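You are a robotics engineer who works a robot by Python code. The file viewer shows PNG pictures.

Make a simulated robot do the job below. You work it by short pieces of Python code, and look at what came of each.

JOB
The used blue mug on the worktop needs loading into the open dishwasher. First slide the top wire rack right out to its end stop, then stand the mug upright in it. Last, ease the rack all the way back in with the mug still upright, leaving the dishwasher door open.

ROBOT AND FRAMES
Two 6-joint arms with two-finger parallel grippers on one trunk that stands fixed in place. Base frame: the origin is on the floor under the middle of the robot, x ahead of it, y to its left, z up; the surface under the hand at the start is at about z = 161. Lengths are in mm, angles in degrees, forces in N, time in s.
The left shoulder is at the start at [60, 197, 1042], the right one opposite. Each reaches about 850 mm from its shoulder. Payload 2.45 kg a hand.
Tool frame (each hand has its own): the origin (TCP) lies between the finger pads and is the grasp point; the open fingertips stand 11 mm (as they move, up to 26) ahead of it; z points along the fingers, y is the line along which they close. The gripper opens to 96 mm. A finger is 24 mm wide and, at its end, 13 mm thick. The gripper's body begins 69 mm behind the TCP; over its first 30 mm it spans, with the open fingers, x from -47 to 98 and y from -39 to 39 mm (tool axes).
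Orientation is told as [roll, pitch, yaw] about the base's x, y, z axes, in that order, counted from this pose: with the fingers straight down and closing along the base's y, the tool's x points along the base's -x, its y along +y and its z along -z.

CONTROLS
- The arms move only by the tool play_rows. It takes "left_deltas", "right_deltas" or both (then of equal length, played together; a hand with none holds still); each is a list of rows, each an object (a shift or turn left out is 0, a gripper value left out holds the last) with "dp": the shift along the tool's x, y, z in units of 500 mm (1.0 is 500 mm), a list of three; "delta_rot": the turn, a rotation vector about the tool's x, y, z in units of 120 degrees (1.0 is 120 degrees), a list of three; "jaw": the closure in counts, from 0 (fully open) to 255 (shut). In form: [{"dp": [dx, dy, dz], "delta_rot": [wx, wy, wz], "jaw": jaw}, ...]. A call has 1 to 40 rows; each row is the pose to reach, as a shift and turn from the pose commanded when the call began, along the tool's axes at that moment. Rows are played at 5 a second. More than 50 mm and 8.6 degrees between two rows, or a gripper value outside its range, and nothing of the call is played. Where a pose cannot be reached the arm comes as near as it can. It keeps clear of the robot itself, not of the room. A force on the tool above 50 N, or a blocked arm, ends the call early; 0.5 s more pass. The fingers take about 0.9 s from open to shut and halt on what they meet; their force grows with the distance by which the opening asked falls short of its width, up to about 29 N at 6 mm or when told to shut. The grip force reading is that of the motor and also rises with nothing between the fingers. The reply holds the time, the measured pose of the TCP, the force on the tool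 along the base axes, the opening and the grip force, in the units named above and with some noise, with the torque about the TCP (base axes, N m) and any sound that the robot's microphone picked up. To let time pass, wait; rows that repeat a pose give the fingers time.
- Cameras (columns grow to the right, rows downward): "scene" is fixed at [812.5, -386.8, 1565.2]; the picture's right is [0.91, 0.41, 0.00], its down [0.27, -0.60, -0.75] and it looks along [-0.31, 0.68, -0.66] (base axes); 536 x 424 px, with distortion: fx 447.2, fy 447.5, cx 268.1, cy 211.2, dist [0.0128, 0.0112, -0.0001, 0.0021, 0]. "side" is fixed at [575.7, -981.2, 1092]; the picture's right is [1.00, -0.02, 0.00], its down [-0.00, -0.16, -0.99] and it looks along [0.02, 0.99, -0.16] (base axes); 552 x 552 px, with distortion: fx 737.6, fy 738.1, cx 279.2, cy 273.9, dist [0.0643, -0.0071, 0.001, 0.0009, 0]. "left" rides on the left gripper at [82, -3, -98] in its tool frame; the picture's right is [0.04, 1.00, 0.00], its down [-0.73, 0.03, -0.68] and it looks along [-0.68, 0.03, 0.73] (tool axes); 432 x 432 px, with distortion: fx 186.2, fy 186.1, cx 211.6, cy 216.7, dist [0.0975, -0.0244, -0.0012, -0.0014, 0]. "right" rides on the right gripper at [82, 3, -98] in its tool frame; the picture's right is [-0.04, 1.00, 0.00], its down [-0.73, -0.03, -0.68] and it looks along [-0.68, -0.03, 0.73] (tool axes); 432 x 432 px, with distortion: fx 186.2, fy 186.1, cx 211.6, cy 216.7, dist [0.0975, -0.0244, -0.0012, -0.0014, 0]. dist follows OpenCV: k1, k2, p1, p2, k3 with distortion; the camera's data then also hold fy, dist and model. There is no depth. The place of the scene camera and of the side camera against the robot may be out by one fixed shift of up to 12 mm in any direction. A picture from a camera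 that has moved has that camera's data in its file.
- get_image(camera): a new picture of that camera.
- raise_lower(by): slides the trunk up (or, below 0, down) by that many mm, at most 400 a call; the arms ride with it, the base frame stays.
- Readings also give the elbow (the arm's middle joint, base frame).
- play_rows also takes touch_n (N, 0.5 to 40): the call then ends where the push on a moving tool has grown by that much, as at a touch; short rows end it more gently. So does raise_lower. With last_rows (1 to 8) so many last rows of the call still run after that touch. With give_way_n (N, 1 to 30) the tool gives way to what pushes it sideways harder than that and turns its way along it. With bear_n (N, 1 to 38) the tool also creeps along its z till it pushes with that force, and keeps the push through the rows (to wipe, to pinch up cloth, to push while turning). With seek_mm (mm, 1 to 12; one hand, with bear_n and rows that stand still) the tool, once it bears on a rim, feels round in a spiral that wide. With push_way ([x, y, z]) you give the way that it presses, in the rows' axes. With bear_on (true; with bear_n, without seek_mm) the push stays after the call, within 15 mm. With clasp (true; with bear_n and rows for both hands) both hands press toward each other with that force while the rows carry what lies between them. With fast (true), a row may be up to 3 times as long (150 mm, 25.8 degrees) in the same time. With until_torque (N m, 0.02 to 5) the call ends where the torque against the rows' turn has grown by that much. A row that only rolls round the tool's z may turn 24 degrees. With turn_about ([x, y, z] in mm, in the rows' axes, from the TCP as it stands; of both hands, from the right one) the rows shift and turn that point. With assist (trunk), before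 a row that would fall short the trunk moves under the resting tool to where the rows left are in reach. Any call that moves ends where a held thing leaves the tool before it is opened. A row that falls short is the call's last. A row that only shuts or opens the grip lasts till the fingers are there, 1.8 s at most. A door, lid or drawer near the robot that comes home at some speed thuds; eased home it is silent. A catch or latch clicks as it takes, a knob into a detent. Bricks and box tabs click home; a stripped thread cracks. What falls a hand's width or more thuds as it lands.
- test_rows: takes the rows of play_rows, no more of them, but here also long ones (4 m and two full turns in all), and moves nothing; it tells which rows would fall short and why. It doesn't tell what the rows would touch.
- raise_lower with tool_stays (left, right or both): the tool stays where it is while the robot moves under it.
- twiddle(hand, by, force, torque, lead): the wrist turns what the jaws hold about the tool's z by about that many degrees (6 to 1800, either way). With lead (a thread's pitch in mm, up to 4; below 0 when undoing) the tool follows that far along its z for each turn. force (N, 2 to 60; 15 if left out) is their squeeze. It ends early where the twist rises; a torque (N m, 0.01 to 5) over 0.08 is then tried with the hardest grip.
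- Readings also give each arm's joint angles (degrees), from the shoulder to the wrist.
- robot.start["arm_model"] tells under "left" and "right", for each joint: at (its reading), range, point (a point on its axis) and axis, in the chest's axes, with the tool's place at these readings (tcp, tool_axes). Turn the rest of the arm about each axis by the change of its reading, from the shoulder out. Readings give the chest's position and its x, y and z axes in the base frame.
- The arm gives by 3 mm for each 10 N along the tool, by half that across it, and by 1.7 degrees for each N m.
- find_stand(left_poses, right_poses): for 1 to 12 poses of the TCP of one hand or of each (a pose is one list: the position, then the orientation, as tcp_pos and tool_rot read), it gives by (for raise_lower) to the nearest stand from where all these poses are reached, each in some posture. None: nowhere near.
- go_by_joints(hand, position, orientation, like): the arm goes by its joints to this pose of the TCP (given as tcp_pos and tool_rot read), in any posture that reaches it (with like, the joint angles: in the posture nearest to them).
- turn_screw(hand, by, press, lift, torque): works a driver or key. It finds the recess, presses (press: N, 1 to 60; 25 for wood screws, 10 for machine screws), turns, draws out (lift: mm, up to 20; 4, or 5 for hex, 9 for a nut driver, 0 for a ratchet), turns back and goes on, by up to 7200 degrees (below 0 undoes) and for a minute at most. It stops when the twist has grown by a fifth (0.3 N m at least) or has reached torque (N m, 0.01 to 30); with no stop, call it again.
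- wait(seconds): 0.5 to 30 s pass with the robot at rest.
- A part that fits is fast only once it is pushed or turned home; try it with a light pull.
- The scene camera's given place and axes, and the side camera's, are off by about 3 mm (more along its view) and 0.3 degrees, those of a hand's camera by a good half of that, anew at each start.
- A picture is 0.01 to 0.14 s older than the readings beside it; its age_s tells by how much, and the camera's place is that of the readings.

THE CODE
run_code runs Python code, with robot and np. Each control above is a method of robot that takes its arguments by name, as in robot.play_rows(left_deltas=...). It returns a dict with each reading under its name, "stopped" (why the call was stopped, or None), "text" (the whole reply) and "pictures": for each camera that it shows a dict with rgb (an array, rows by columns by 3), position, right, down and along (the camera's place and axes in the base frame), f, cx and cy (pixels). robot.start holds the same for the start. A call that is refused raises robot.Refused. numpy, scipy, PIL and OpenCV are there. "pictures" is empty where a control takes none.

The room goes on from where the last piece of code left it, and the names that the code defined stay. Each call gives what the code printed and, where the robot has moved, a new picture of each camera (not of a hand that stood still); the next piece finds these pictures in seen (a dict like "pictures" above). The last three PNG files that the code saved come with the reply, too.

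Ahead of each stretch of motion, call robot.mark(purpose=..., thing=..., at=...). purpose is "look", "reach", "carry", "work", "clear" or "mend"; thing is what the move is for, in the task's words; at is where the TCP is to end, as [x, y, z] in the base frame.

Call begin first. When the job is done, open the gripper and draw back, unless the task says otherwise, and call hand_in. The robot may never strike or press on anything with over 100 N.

Request:
begin()

```text
The code runs in /workdir/runs/start0.
time_s: 0.0
left_tcp_pos: [363.2, 486.6, 1185.4]
left_tool_rot: [-0.1, -0.2, -0.1]
left_contact_force: [-0.4, -0.1, -1.2]
left_ft_torque: [0.0, 0.0, -0.05]
left_finger_gap: 95.9
left_grip_force: 0.1
left_joint angles: [25.8, 6.3, 0.0, 67.1, -18.0, 97.0, -29.7]
left_elbow: [124.6, 339.5, 1338.8]
right_tcp_pos: [435.8, 46.2, 1211.8]
right_tool_rot: [0.0, 0.0, 0.0]
right_contact_force: [0.2, -0.1, 0.4]
right_ft_torque: [0.04, 0.02, 0.01]
right_finger_gap: 95.9
right_grip_force: 0.1
right_joint angles: [-44.1, 39.4, 0.0, 47.6, -14.9, 106.7, 41.6]
right_elbow: [235.5, -119.7, 1321.5]
trunk travel left (down, up): [-517.0, 73.0]
chest position: [0.4, -0.0, 1040.0]
chest axes: [[1.0, -0.0004, -0.0005], [0.0004, 1.0, 0.0], [0.0005, 0.0, 1.0]]
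at 0 s; pictures: scene, right, left, side
```

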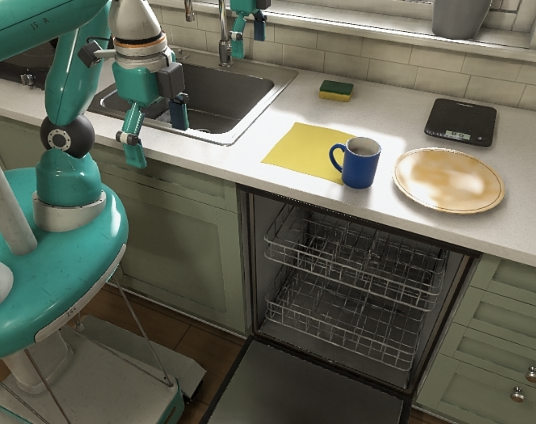

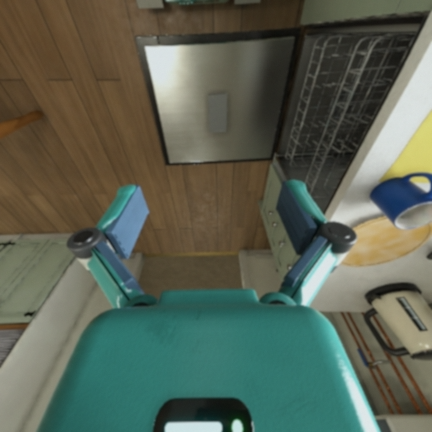

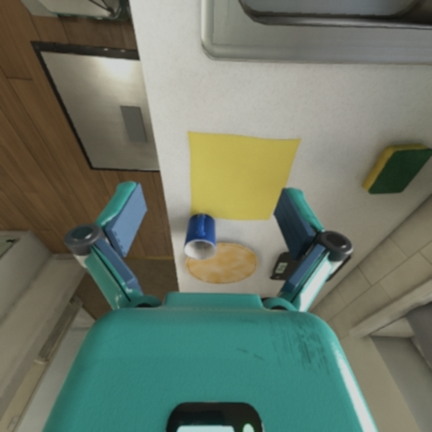

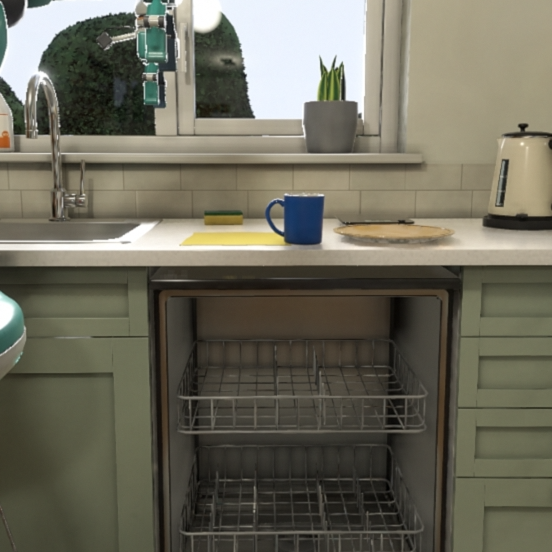

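```python
import cv2, json
from PIL import Image
from scipy.spatial.transform import Rotation as Rot
S=robot.start
print(S.keys())
print(S['arm_model'])
P0=S['pictures']
for k,v in P0.items():
    print(k,{a:(b if a!='rgb' else b.shape) for a,b in v.items()})
def save(pic,name,box=None,s=3):
    im=Image.fromarray(pic['rgb'].astype(np.uint8))
    if box: im=im.crop(box)
    im=im.resize((int(im.width*s),int(im.height*s)),Image.BICUBIC)
    im.save(name)
save(P0['scene'],'a.png',(200,100,536,424),4)
save(P0['side'],'b.png',(130,170,480,552),3.5)
save(P0['right'],'c.png',(216,0,432,280),4)
```

```text
dict_keys(['stopped', 'text', 'time_s', 'left_tcp_pos', 'left_tool_rot', 'left_contact_force', 'left_ft_torque', 'left_finger_gap', 'left_grip_force', 'left_joint angles', 'left_elbow', 'right_tcp_pos', 'right_tool_rot', 'right_contact_force', 'right_ft_torque', 'right_finger_gap', 'right_grip_force', 'right_joint angles', 'right_elbow', 'trunk travel left (down, up)', 'chest position', 'chest axes', 'pictures', 'arm_model'])
{'left': {'at': [25.85, 6.35, 0.0, 67.14, -18.0, 97.0, -29.69], 'range': [[-129.0, 129.0], [-84.0, 118.0], [0.0, 0.0], [2.0, 147.0], [-164.0, 164.0], [-115.0, 115.0], [-172.0, 172.0]], 'point': [[59.6, 142.9, -147.0], [59.5, 197.1, 1.5], [69.4, 235.9, 93.6], [124.4, 339.5, 299.6], [194.1, 391.8, 344.4], [361.4, 486.8, 368.5], [361.6, 486.7, 298.5]], 'axis': [[-0.0005, 0.3429, 0.9394], [-0.4358, 0.8454, -0.3088], [0.0, 0.0, 0.0], [-0.4358, 0.8454, -0.3088], [-0.8628, -0.4901, -0.1241], [-0.4937, 0.8697, -0.0023], [-0.0031, 0.0009, 1.0]], 'slides': [False, False, False, False, False, False, False], 'tcp': [362.1, 486.6, 146.9], 'tool_axes': [[-1.0, 0.0018, -0.0031], [0.0018, 1.0, -0.0008], [0.0031, -0.0009, -1.0]]}, 'right': {'at': [-44.13, 39.43, 0.0, 47.61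, -14.87, 106.68, 41.58], 'range': [[-129.0, 129.0], [-84.0, 118.0], [0.0, 0.0], [2.0, 147.0], [-164.0, 164.0], [-115.0, 115.0], [-172.0, 172.0]], 'point': [[59.6, -143.0, -147.0], [59.5, -197.2, 1.5], [105.2, -182.1, 89.6], [231.7, -121.2, 280.7], [295.7, -76.6, 339.7], [434.7, 46.7, 395.5], [434.8, 46.7, 325.5]], 'axis': [[0.0005, 0.3429, -0.9394], [-0.6964, 0.6743, 0.2458], [0.0, 0.0, 0.0], [-0.6964, 0.6743, 0.2458], [0.7167, 0.6354, 0.2874], [-0.6634, 0.7483, 0.0], [0.0002, 0.0003, -1.0]], 'slides': [False, False, False, False, False, False, False], 'tcp': [434.8, 46.7, 173.9], 'tool_axes': [[-1.0, 0.0004, -0.0002], [0.0004, 1.0, 0.0003], [0.0002, 0.0003, -1.0]]}}
scene {'position': array([ 812.5, -386.8, 1565.2]), 'right': array([0.9108, 0.4129, 0.    ]), 'down': array([ 0.2733, -0.6029, -0.7496]), 'along': array([-0.3095,  0.6827, -0.6619]), 'f': 447.2, 'cx': 268.1, 'cy': 211.2, 'fy': 447.5, 'dist': array([ 0.0128,  0.0112, -0.0001,  0.0021,  0.    ]), 'model': 'radial', 'age_s': 0.029, 'rgb': (424, 536, 3)}
right {'position': array([ 355.1,   48.1, 1310.9]), 'right': array([0.0397, 0.9993, 0.0016]), 'down': array([ 0.7339, -0.0302,  0.6785]), 'along': array([ 0.6781, -0.0257, -0.7346]), 'f': 186.2, 'cx': 211.6, 'cy': 216.7, 'fy': 186.1, 'dist': array([ 0.0975, -0.0244, -0.0012, -0.0014,  0.    ]), 'model': 'radial', 'age_s': 0.043, 'rgb': (432, 432, 3)}
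left {'position': array([ 281.5,  482.9, 1283.2]), 'right': array([-3.820e-02,  9.993e-01, -7.000e-04]), 'down': array([0.7321, 0.0285, 0.6806]), 'along': array([ 0.6802,  0.0255, -0.7326]), 'f': 186.2, 'cx': 211.6, 'cy': 216.7, 'fy': 186.1, 'dist': array([ 0.0975, -0.0244, -0.0012, -0.0014,  0.    ]), 'model': 'radial', 'age_s': 0.027, 'rgb': (432, 432, 3)}
side {'position': array([ 575.7, -981.2, 1092. ]), 'right': array([ 0.9998, -0.0198,  0.    ]), 'down': array([-0.0032, -0.1644, -0.9864]), 'along': array([ 0.0195,  0.9862, -0.1645]), 'f': 737.6, 'cx': 279.2, 'cy': 273.9, 'fy': 738.1, 'dist': array([ 0.0643, -0.0071,  0.001 ,  0.0009,  0.    ]), 'model': 'radial', 'age_s': 0.033, 'rgb': (552, 552, 3)}
at 0 s; pictures: a.png, b.png, c.png
```

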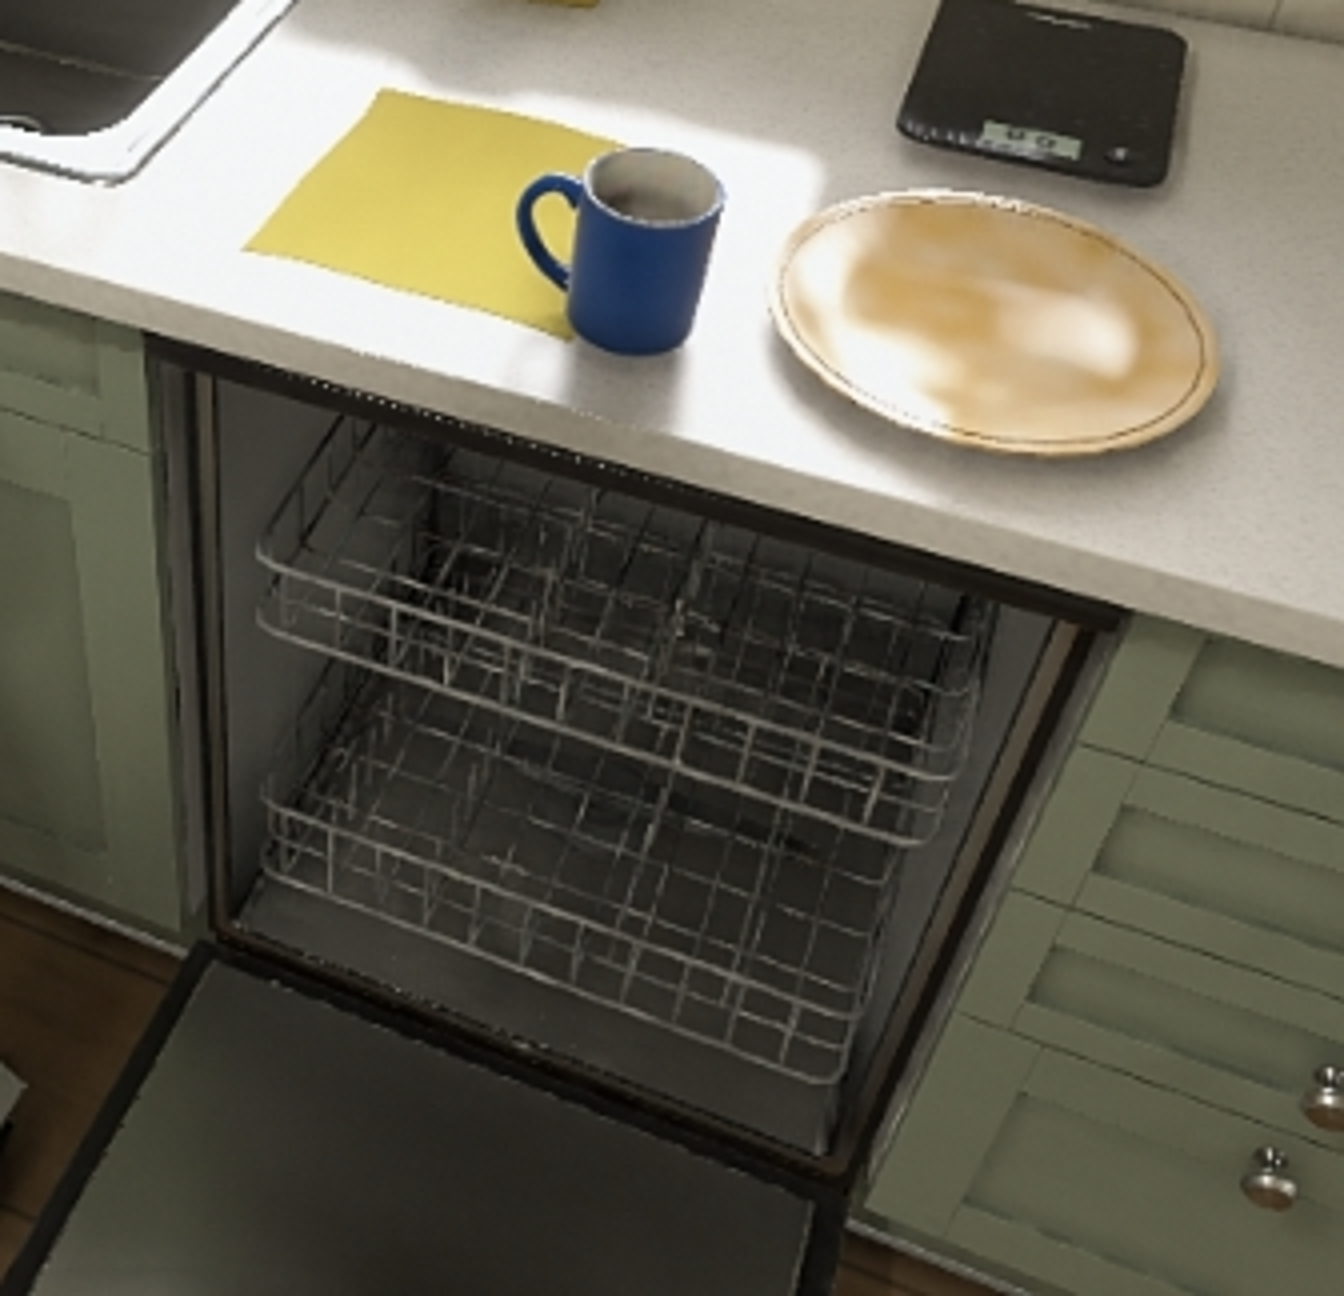

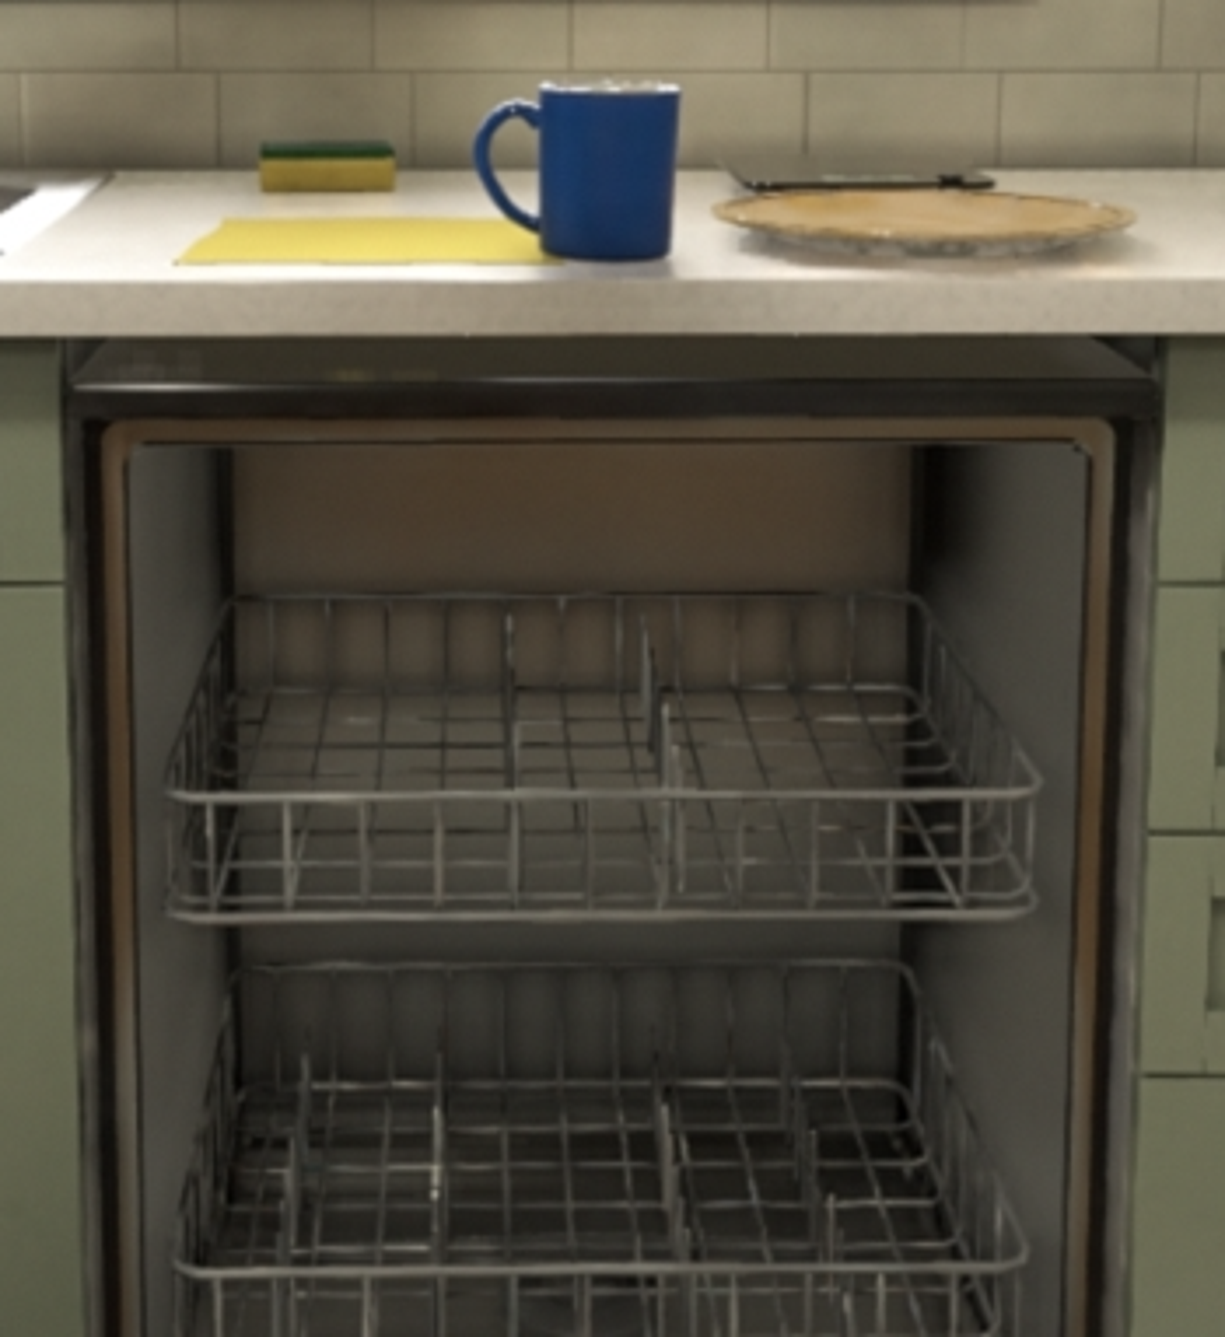

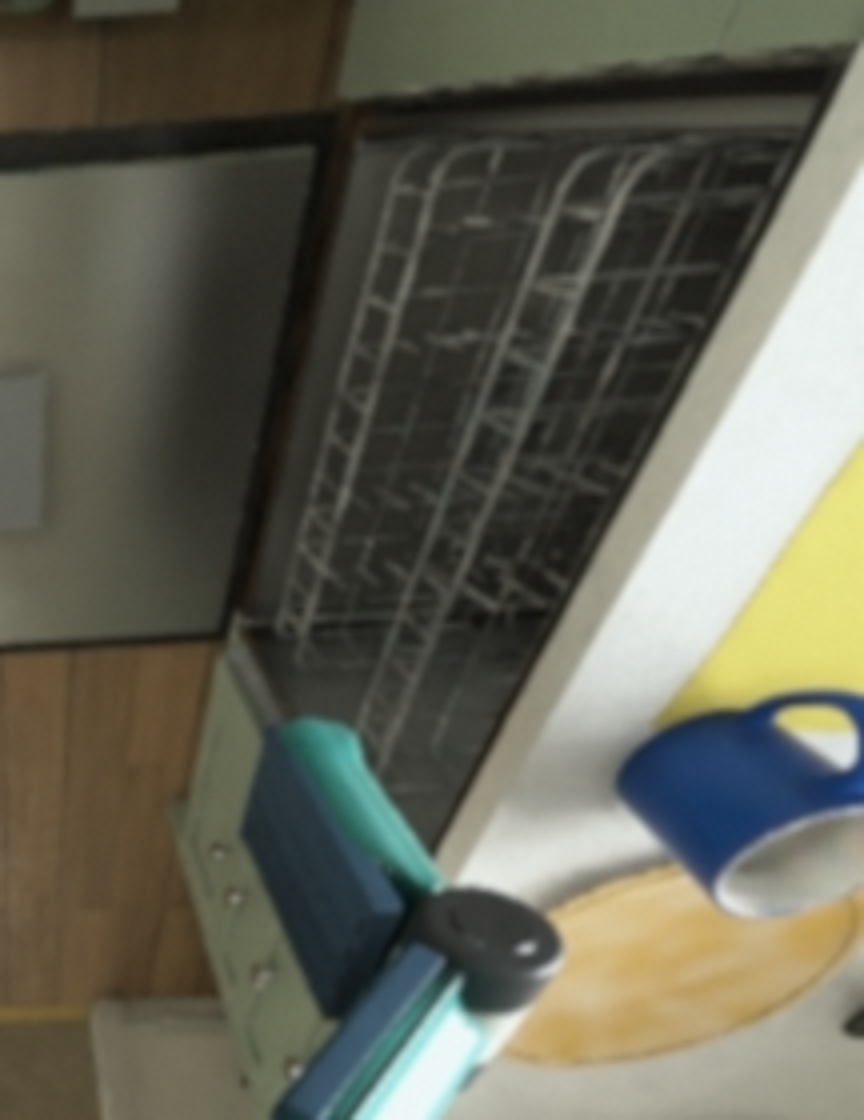

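```python
def Kof(p): return np.array([[p['f'],0,p['cx']],[0,p.get('fy',p['f']),p['cy']],[0,0,1.]])
def Rof(p): return np.array([p['right'],p['down'],p['along']],float)
def ray(p,u,v):
    n=cv2.undistortPoints(np.array([[[u,v]]],float),Kof(p),np.array(p['dist'],float))[0,0]
    d=Rof(p).T@np.array([n[0],n[1],1.]); return np.array(p['position'],float),d/np.linalg.norm(d)
def proj(p,X):
    X=np.atleast_2d(np.array(X,float)); c=(X-np.array(p['position']))@Rof(p).T
    uv,_=cv2.projectPoints(c.reshape(-1,1,3),np.zeros(3),np.zeros(3),Kof(p),np.array(p['dist'],float))
    return uv.reshape(-1,2)
def tri(*obs):
    A=np.zeros((3,3));b=np.zeros(3);rs=[]
    for p,u,v in obs:
        o,d=ray(p,u,v);M=np.eye(3)-np.outer(d,d);A+=M;b+=M@o;rs.append((o,M))
    X=np.linalg.solve(A,b);return X.round(1),[round(float(np.linalg.norm(M@(X-o))),1) for o,M in rs]
def hit(p,u,v,ax,val):
    o,d=ray(p,u,v);return (o+d*(val-o[ax])/d[ax]).round(1)
def cz(x,y,x0,y0,s): return ((x+.5)/s-.5+x0,(y+.5)/s-.5+y0)
sc,sd,rc,lc=P0['scene'],P0['side'],P0['right'],P0['left']
A=lambda x,y:(sc,*cz(x,y,200,100,4))
B=lambda x,y:(sd,*cz(x,y,130,170,3.5))
C=lambda x,y:(rc,*cz(x,y,216,0,4))
print('mug top',tri(A(654,186),B(610,88)), tri(A(654,186),B(610,88),(lc,200,250)))
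print('cloth fl',tri(A(245,249),B(175,263),(lc,188.5,131)))
print('cloth bl',tri(A(381,89),B(224,219),(lc,299.5,138.5)))
print('rack wire top 1',tri(A(394,603),B(288,797)),tri(A(338,586),B(211,797)),tri(A(394,603),B(364,797)),tri(A(338,586),B(288,797)))
print('rack wire top r',tri(A(880,762),B(966,793)),tri(A(815,741),B(891,793)),tri(A(752,721),B(815,793)))
print('rack wire bot r',tri(A(867,830),B(962,913)),tri(A(803,808),B(889,913)))
save(P0['left'],'a.png',(130,110,330,310),6)
save(P0['scene'],'b.png',(250,190,460,330),6)
save(P0['side'],'c.png',(165,325,440,445),5)
```

```text
mug top (array([ 654. ,  480.8, 1006. ]), [0.6, 0.6]) (array([ 653.5,  471. , 1007.5]), [4.6, 0.9, 3.9])
cloth fl (array([410.9, 446.3, 912.3]), [3.8, 0.6, 3.4])
cloth bl (array([418. , 658.6, 913.8]), [4.4, 0.8, 3.8])
rack wire top 1 (array([483.3, 519.6, 570.6]), [21.4, 21.4]) (array([437.1, 518. , 571.2]), [21.5, 21.5]) (array([509.8, 499.9, 584.3]), [0.0, 0.0]) (array([464.8, 498. , 585.3]), [0.0, 0.0])
rack wire top r (array([868.9, 496.6, 586. ]), [0.1, 0.1]) (array([824.5, 496.7, 586. ]), [0.3, 0.3]) (array([779.9, 496.8, 585.9]), [1.1, 1.1])
rack wire bot r (array([872.8, 501.9, 508.3]), [3.5, 3.5]) (array([828. , 501.8, 508.7]), [2.7, 2.7])
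at 0 s; pictures: a.png, b.png, c.png
```

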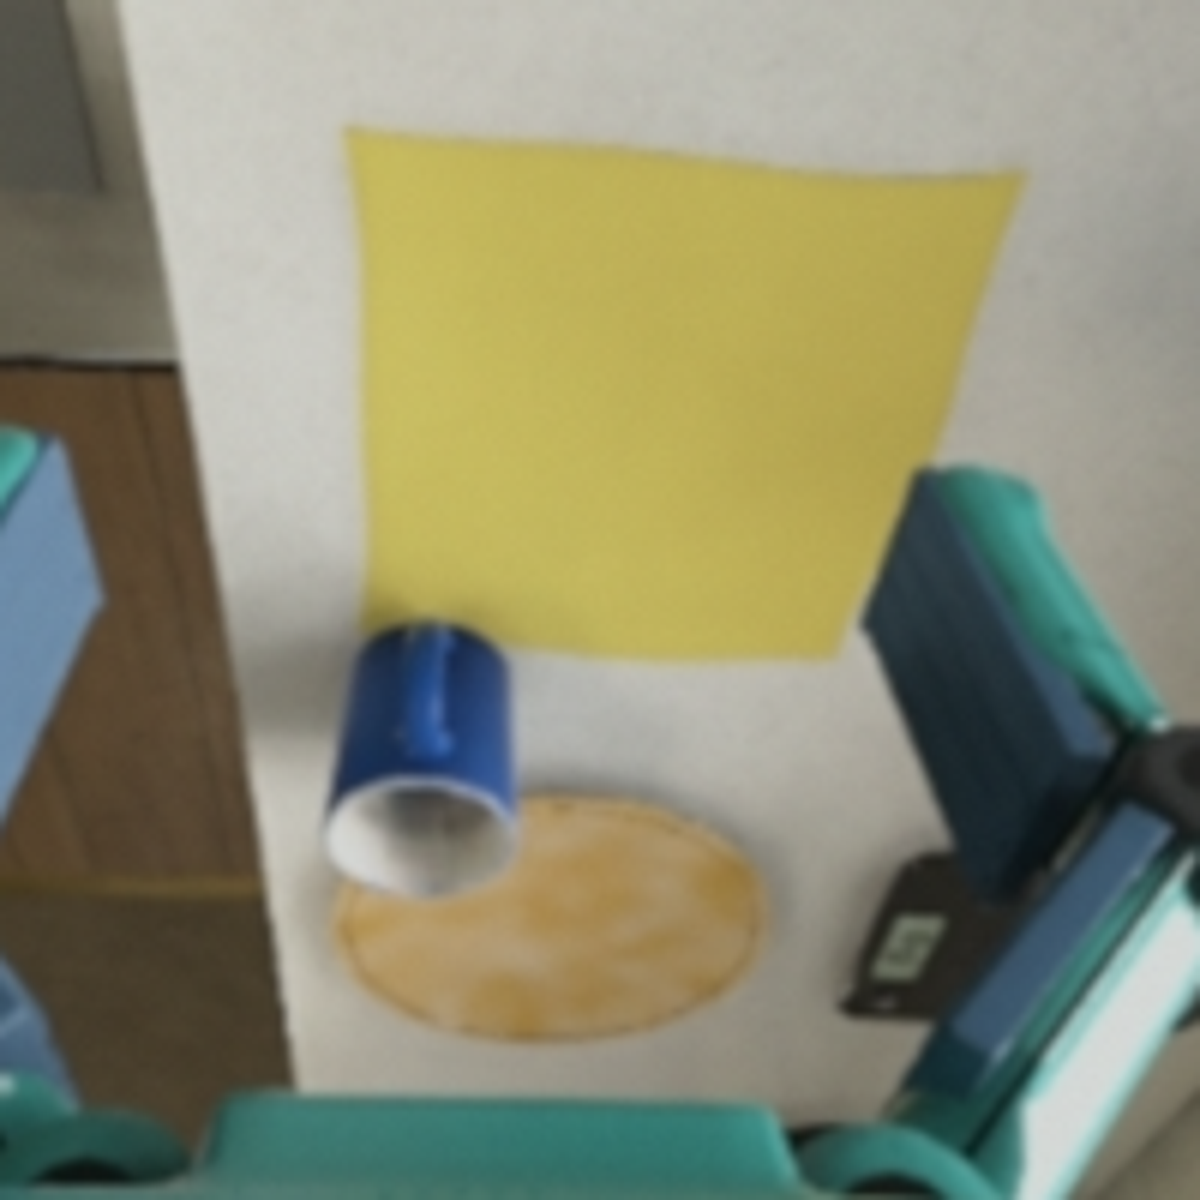

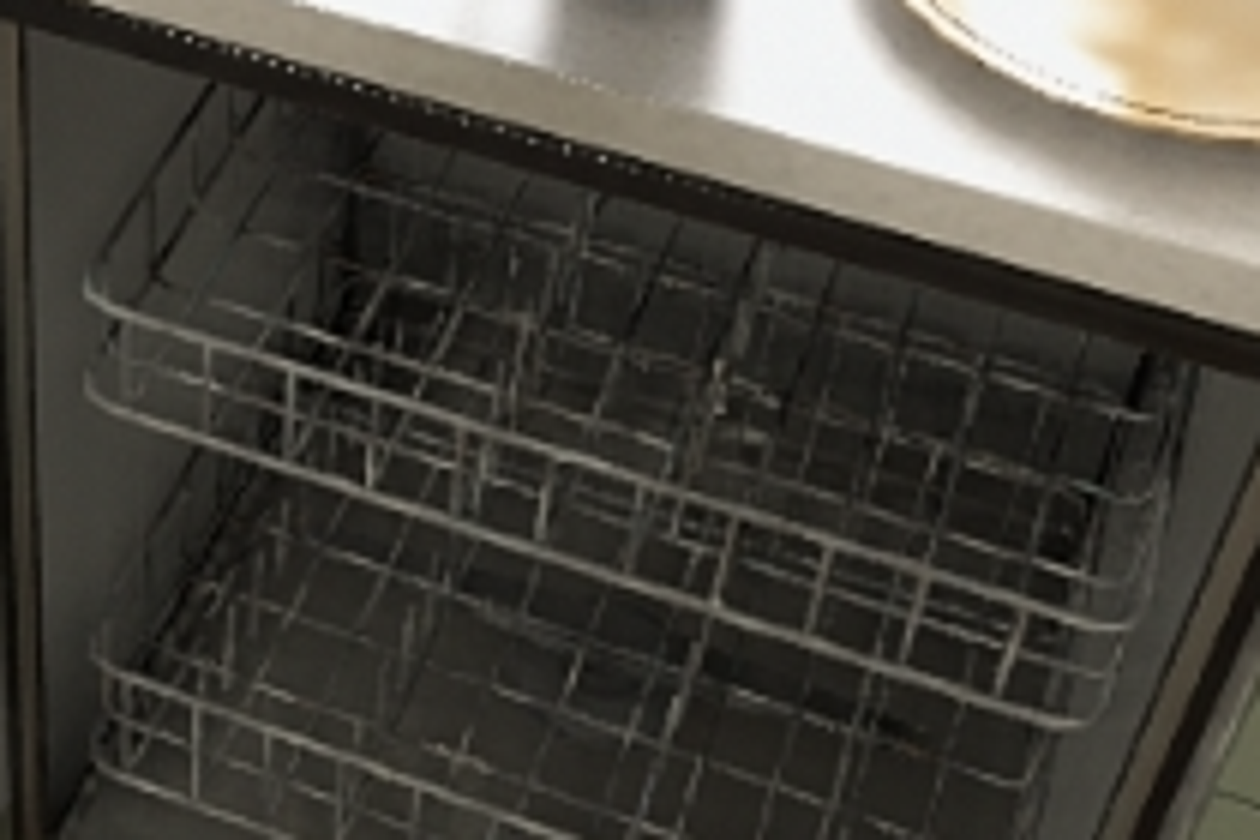

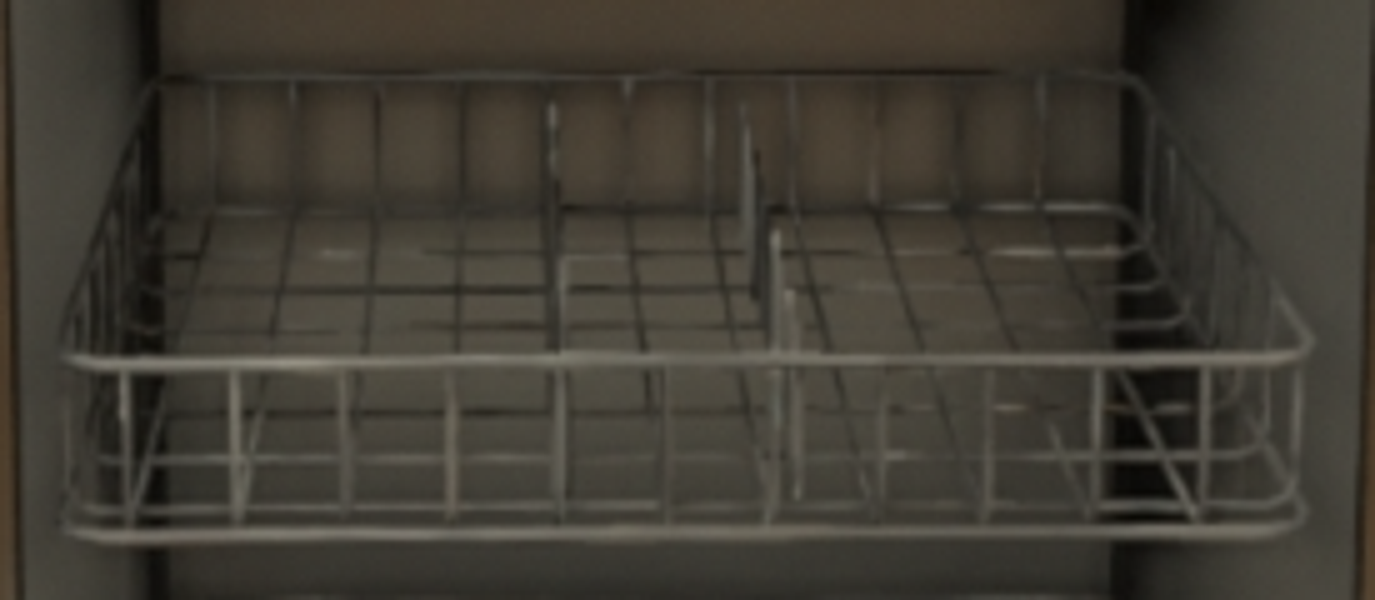

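```python
def avg(cam,n=6):
    ps=[robot.get_image(camera=cam)['pictures'][cam] for _ in range(n)]
    p=dict(ps[0]); p['rgb']=np.mean([q['rgb'].astype(float) for q in ps],0)
    for k in ['position','right','down','along']: p[k]=np.mean([q[k] for q in ps],0)
    return p
sc,sd,rc,lc=[avg(c) for c in ['scene','side','right','left']]
print(rc['position'],lc['position'])
def gam(p,g=0.6):
    q=dict(p); q['rgb']=255*(np.asarray(p['rgb'],float)/255)**g; return q
save(gam(rc,.7),'a.png',(110,0,432,280),4)
save(gam(lc,.9),'b.png',(0,0,432,300),3)
save(gam(sc,.7),'c.png',None,2.6)
```

```text
[ 355.1   48.1 1310.9] [ 281.5  482.9 1283.2]
at 0 s; pictures: a.png, b.png, c.png
```

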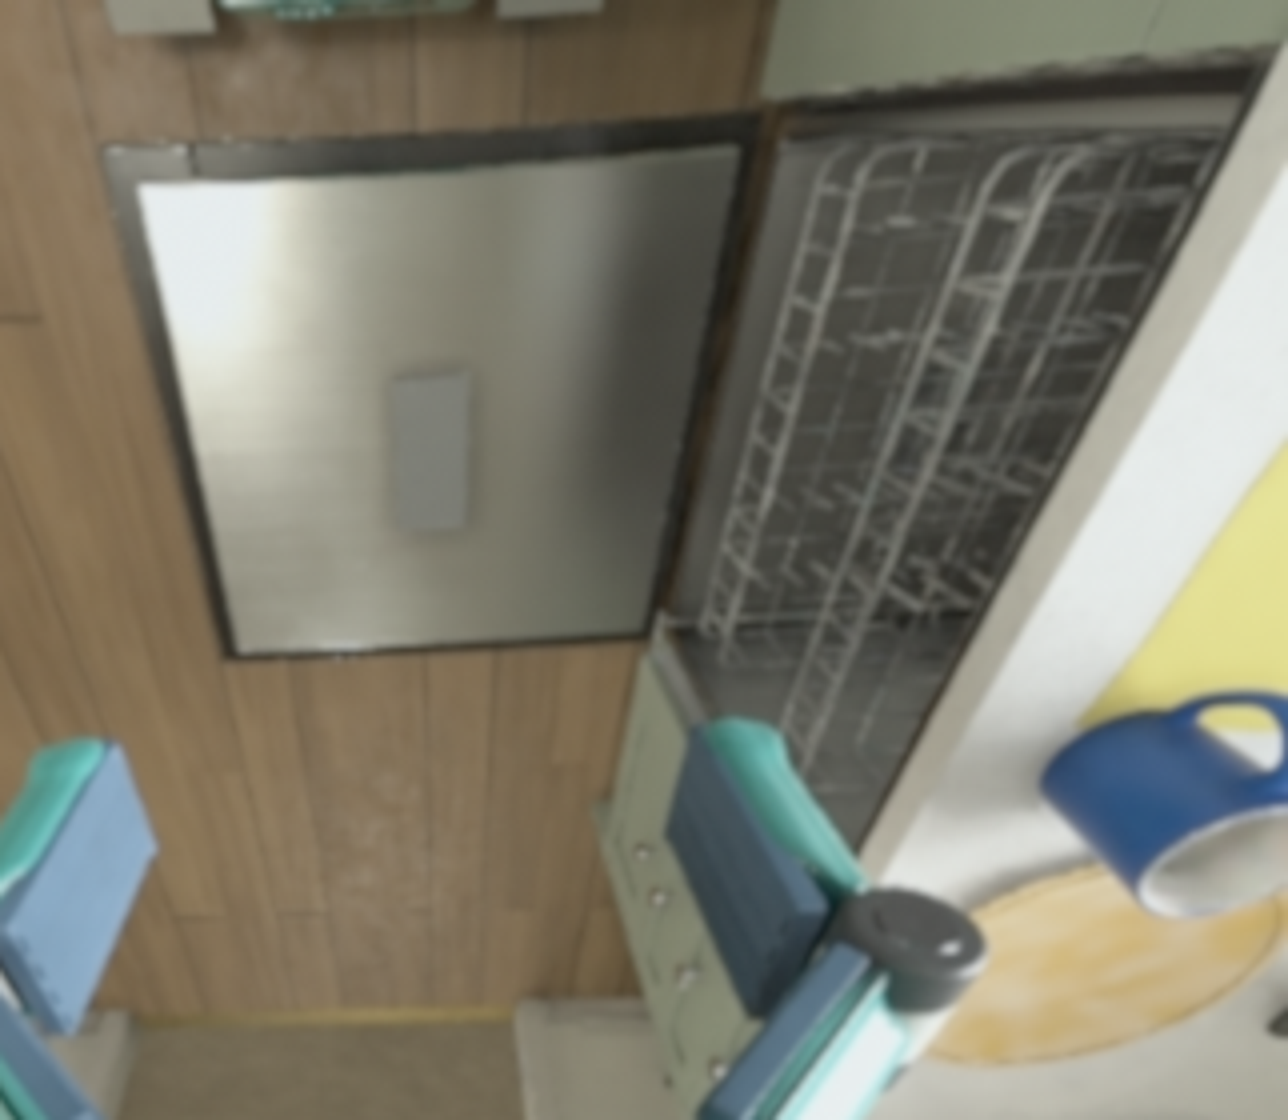

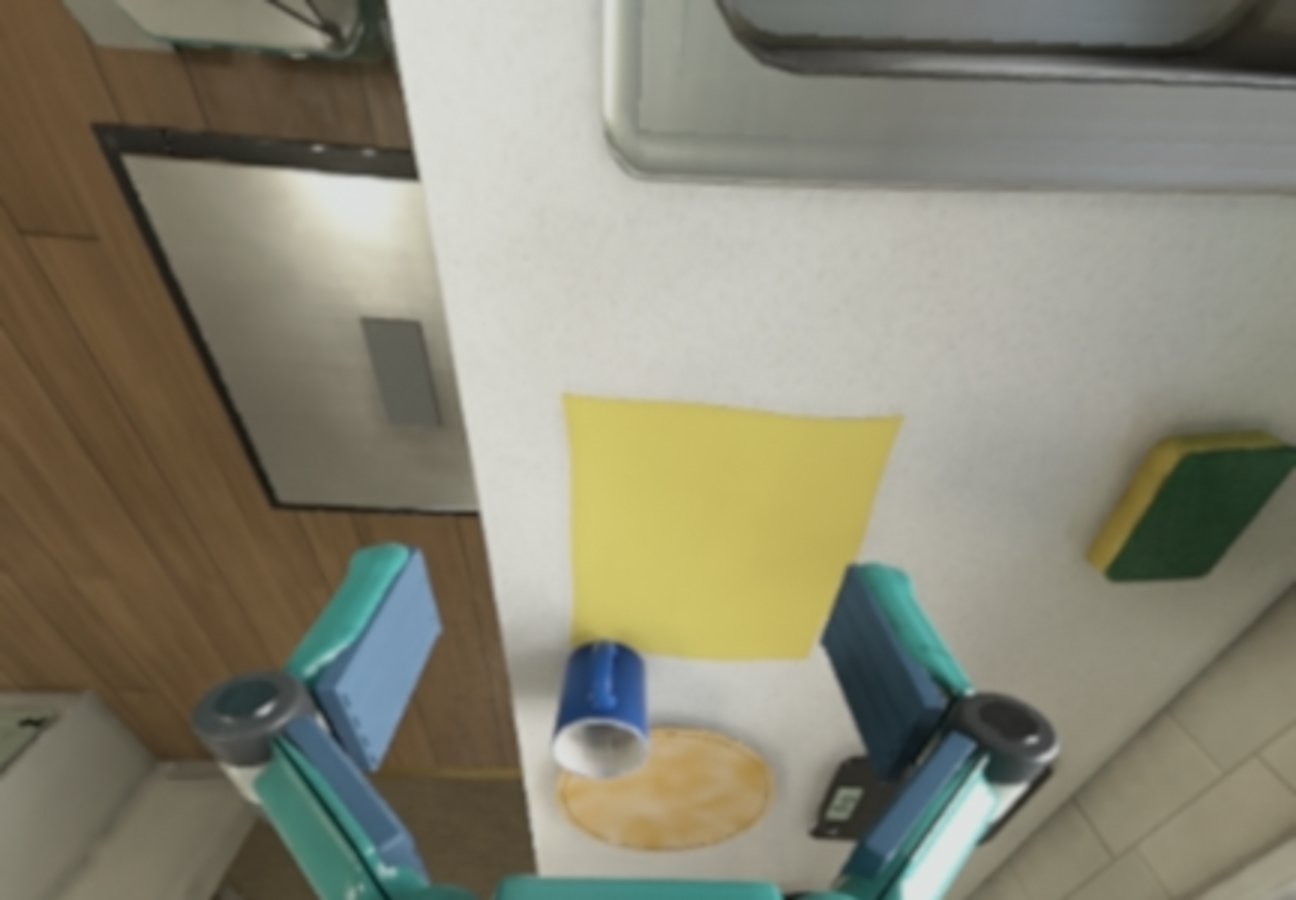

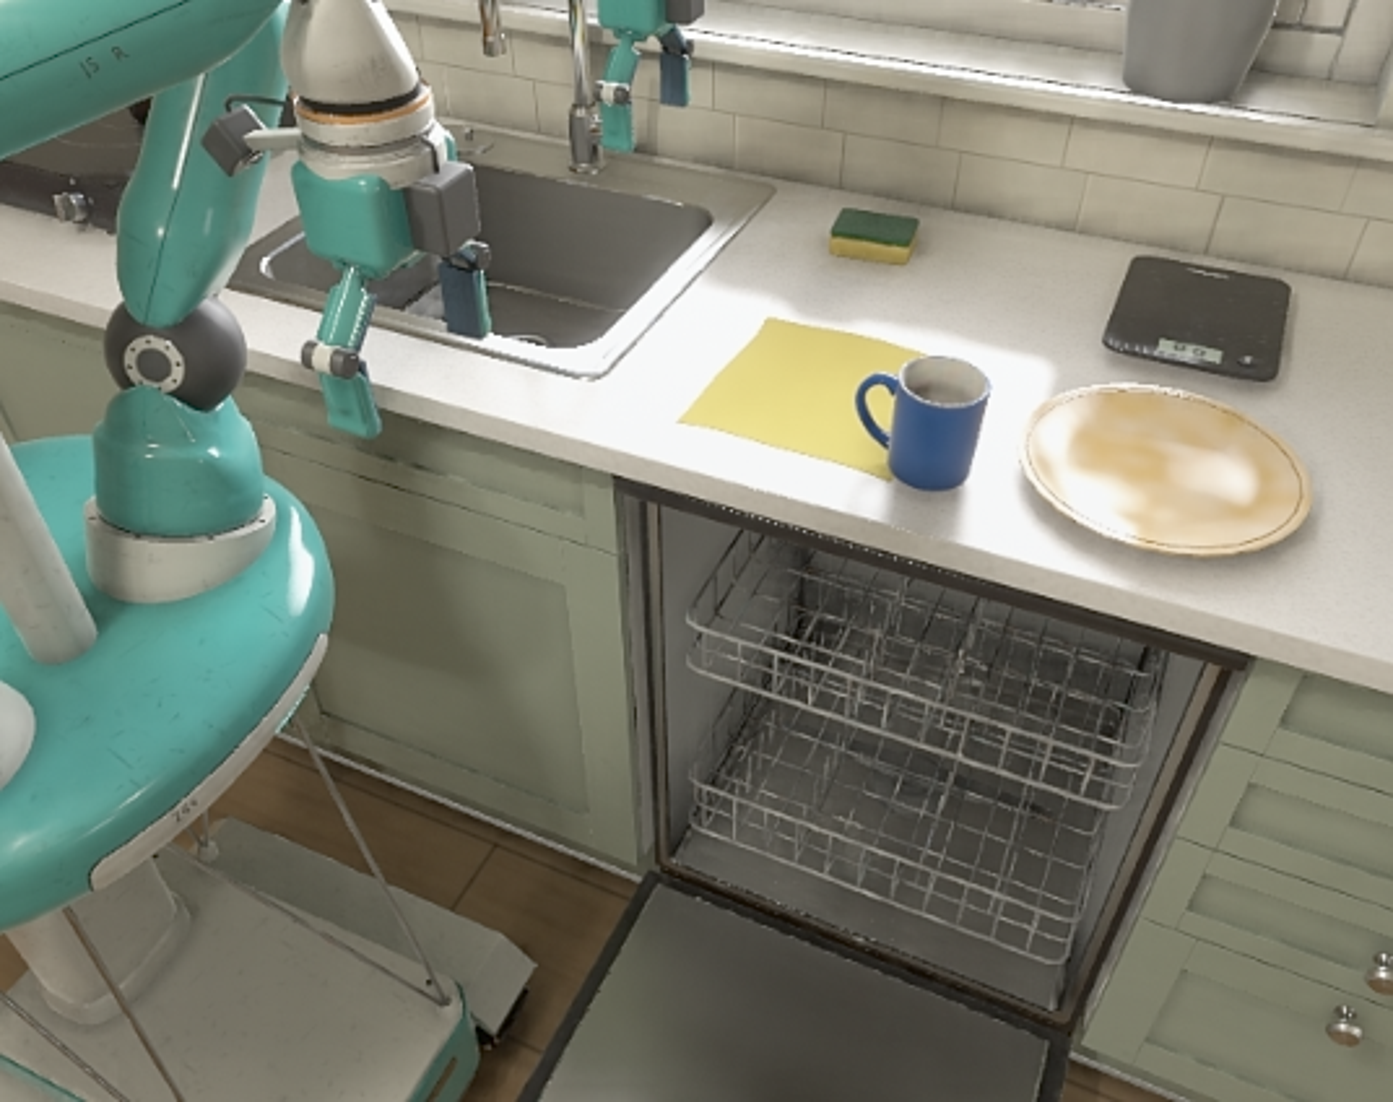

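```python
from PIL import ImageDraw
def over(p,name,box,s,pts=(),lines=(),g=1.0):
    q=gam(p,g); im=Image.fromarray(q['rgb'].astype(np.uint8))
    if box is None: box=(0,0,im.width,im.height)
    im=im.crop(box); im=im.resize((int(im.width*s),int(im.height*s)),Image.BICUBIC); d=ImageDraw.Draw(im)
    f=lambda uv:((uv[0]-box[0]+.5)*s-.5,(uv[1]-box[1]+.5)*s-.5)
    if len(pts):
        for uv in proj(p,pts):
            x,y=f(uv); d.ellipse([x-2,y-2,x+2,y+2],fill=(255,0,0))
    for L in lines:
        d.line([f(uv) for uv in proj(p,L)],fill=(255,0,255),width=1)
    if name: im.save(name)
    return im
L=[]
for t in [np.array(S['right_tcp_pos']),np.array(S['left_tcp_pos'])]:
    for sg in (1,-1):
        L.append([t+[a,sg*b,-11] for a,b in [(-12,48),(12,48),(12,61),(-12,61),(-12,48)]])
over(sc,'a.png',(100,0,290,190),6,lines=L,g=.7)
over(sd,'b.png',(90,0,210,120),9,lines=L,g=.7)
R4=lambda x,y:(rc,*cz(x,y,110,0,4))
L3=lambda x,y:(lc,*cz(x,y,0,0,3))
S26=lambda x,y:(sc,*cz(x,y,0,0,2.6))
print('door corners',tri(R4(104,146),L3(92,124)),tri(R4(225,659),L3(272,508)),tri(R4(138,185),L3(120,153)))
print('door hinge corner',tri(R4(741,147),S26(660,884)),hit(*R4(741,147),2,161),hit(*S26(660,884),2,161))
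print('door hinge corner2',hit(*R4(644,634),2,161),hit(*S26(1047,1043),2,161))
print('cloth fr',tri(R4(1076,724),L3(571,648)),tri(S26(889,479),B(563,264)))
for o in [L3(390,0),L3(478,510),L3(536,870),R4(1288,160),R4(1050,560),R4(910,830),S26(620,452),S26(1393,668),S26(300,365)]: print(hit(*o,2,912))
```

```text
door corners (array([ 355.1, -275.8,  153.1]), [0.8, 0.8]) (array([ 937.4, -275.9,  156.9]), [0.6, 0.6]) (array([ 383.4, -244.9,  168.7]), [1.9, 1.9])
door hinge corner (array([386.3, 416.3, 139.6]), [4.0, 4.0]) [383.3 406.3 161. ] [394.8 407.8 161. ]
door hinge corner2 [920.  407.7 161. ] [923.4 405.3 161. ]
cloth fr (array([626.7, 436.9, 909. ]), [0.5, 0.5]) (array([625.5, 448.9, 910.7]), [0.6, 0.6])
[259.3 379.4 912. ]
[490.8 376.  912. ]
[1047.6  373.1  912. ]
[380.9 374.4 912. ]
[525.  367.5 912. ]
[702.5 374.2 912. ]
[383.2 383.1 912. ]
[1040.4  380.8  912. ]
[ 12.8 379.8 912. ]
at 0 s; pictures: a.png, b.png
```

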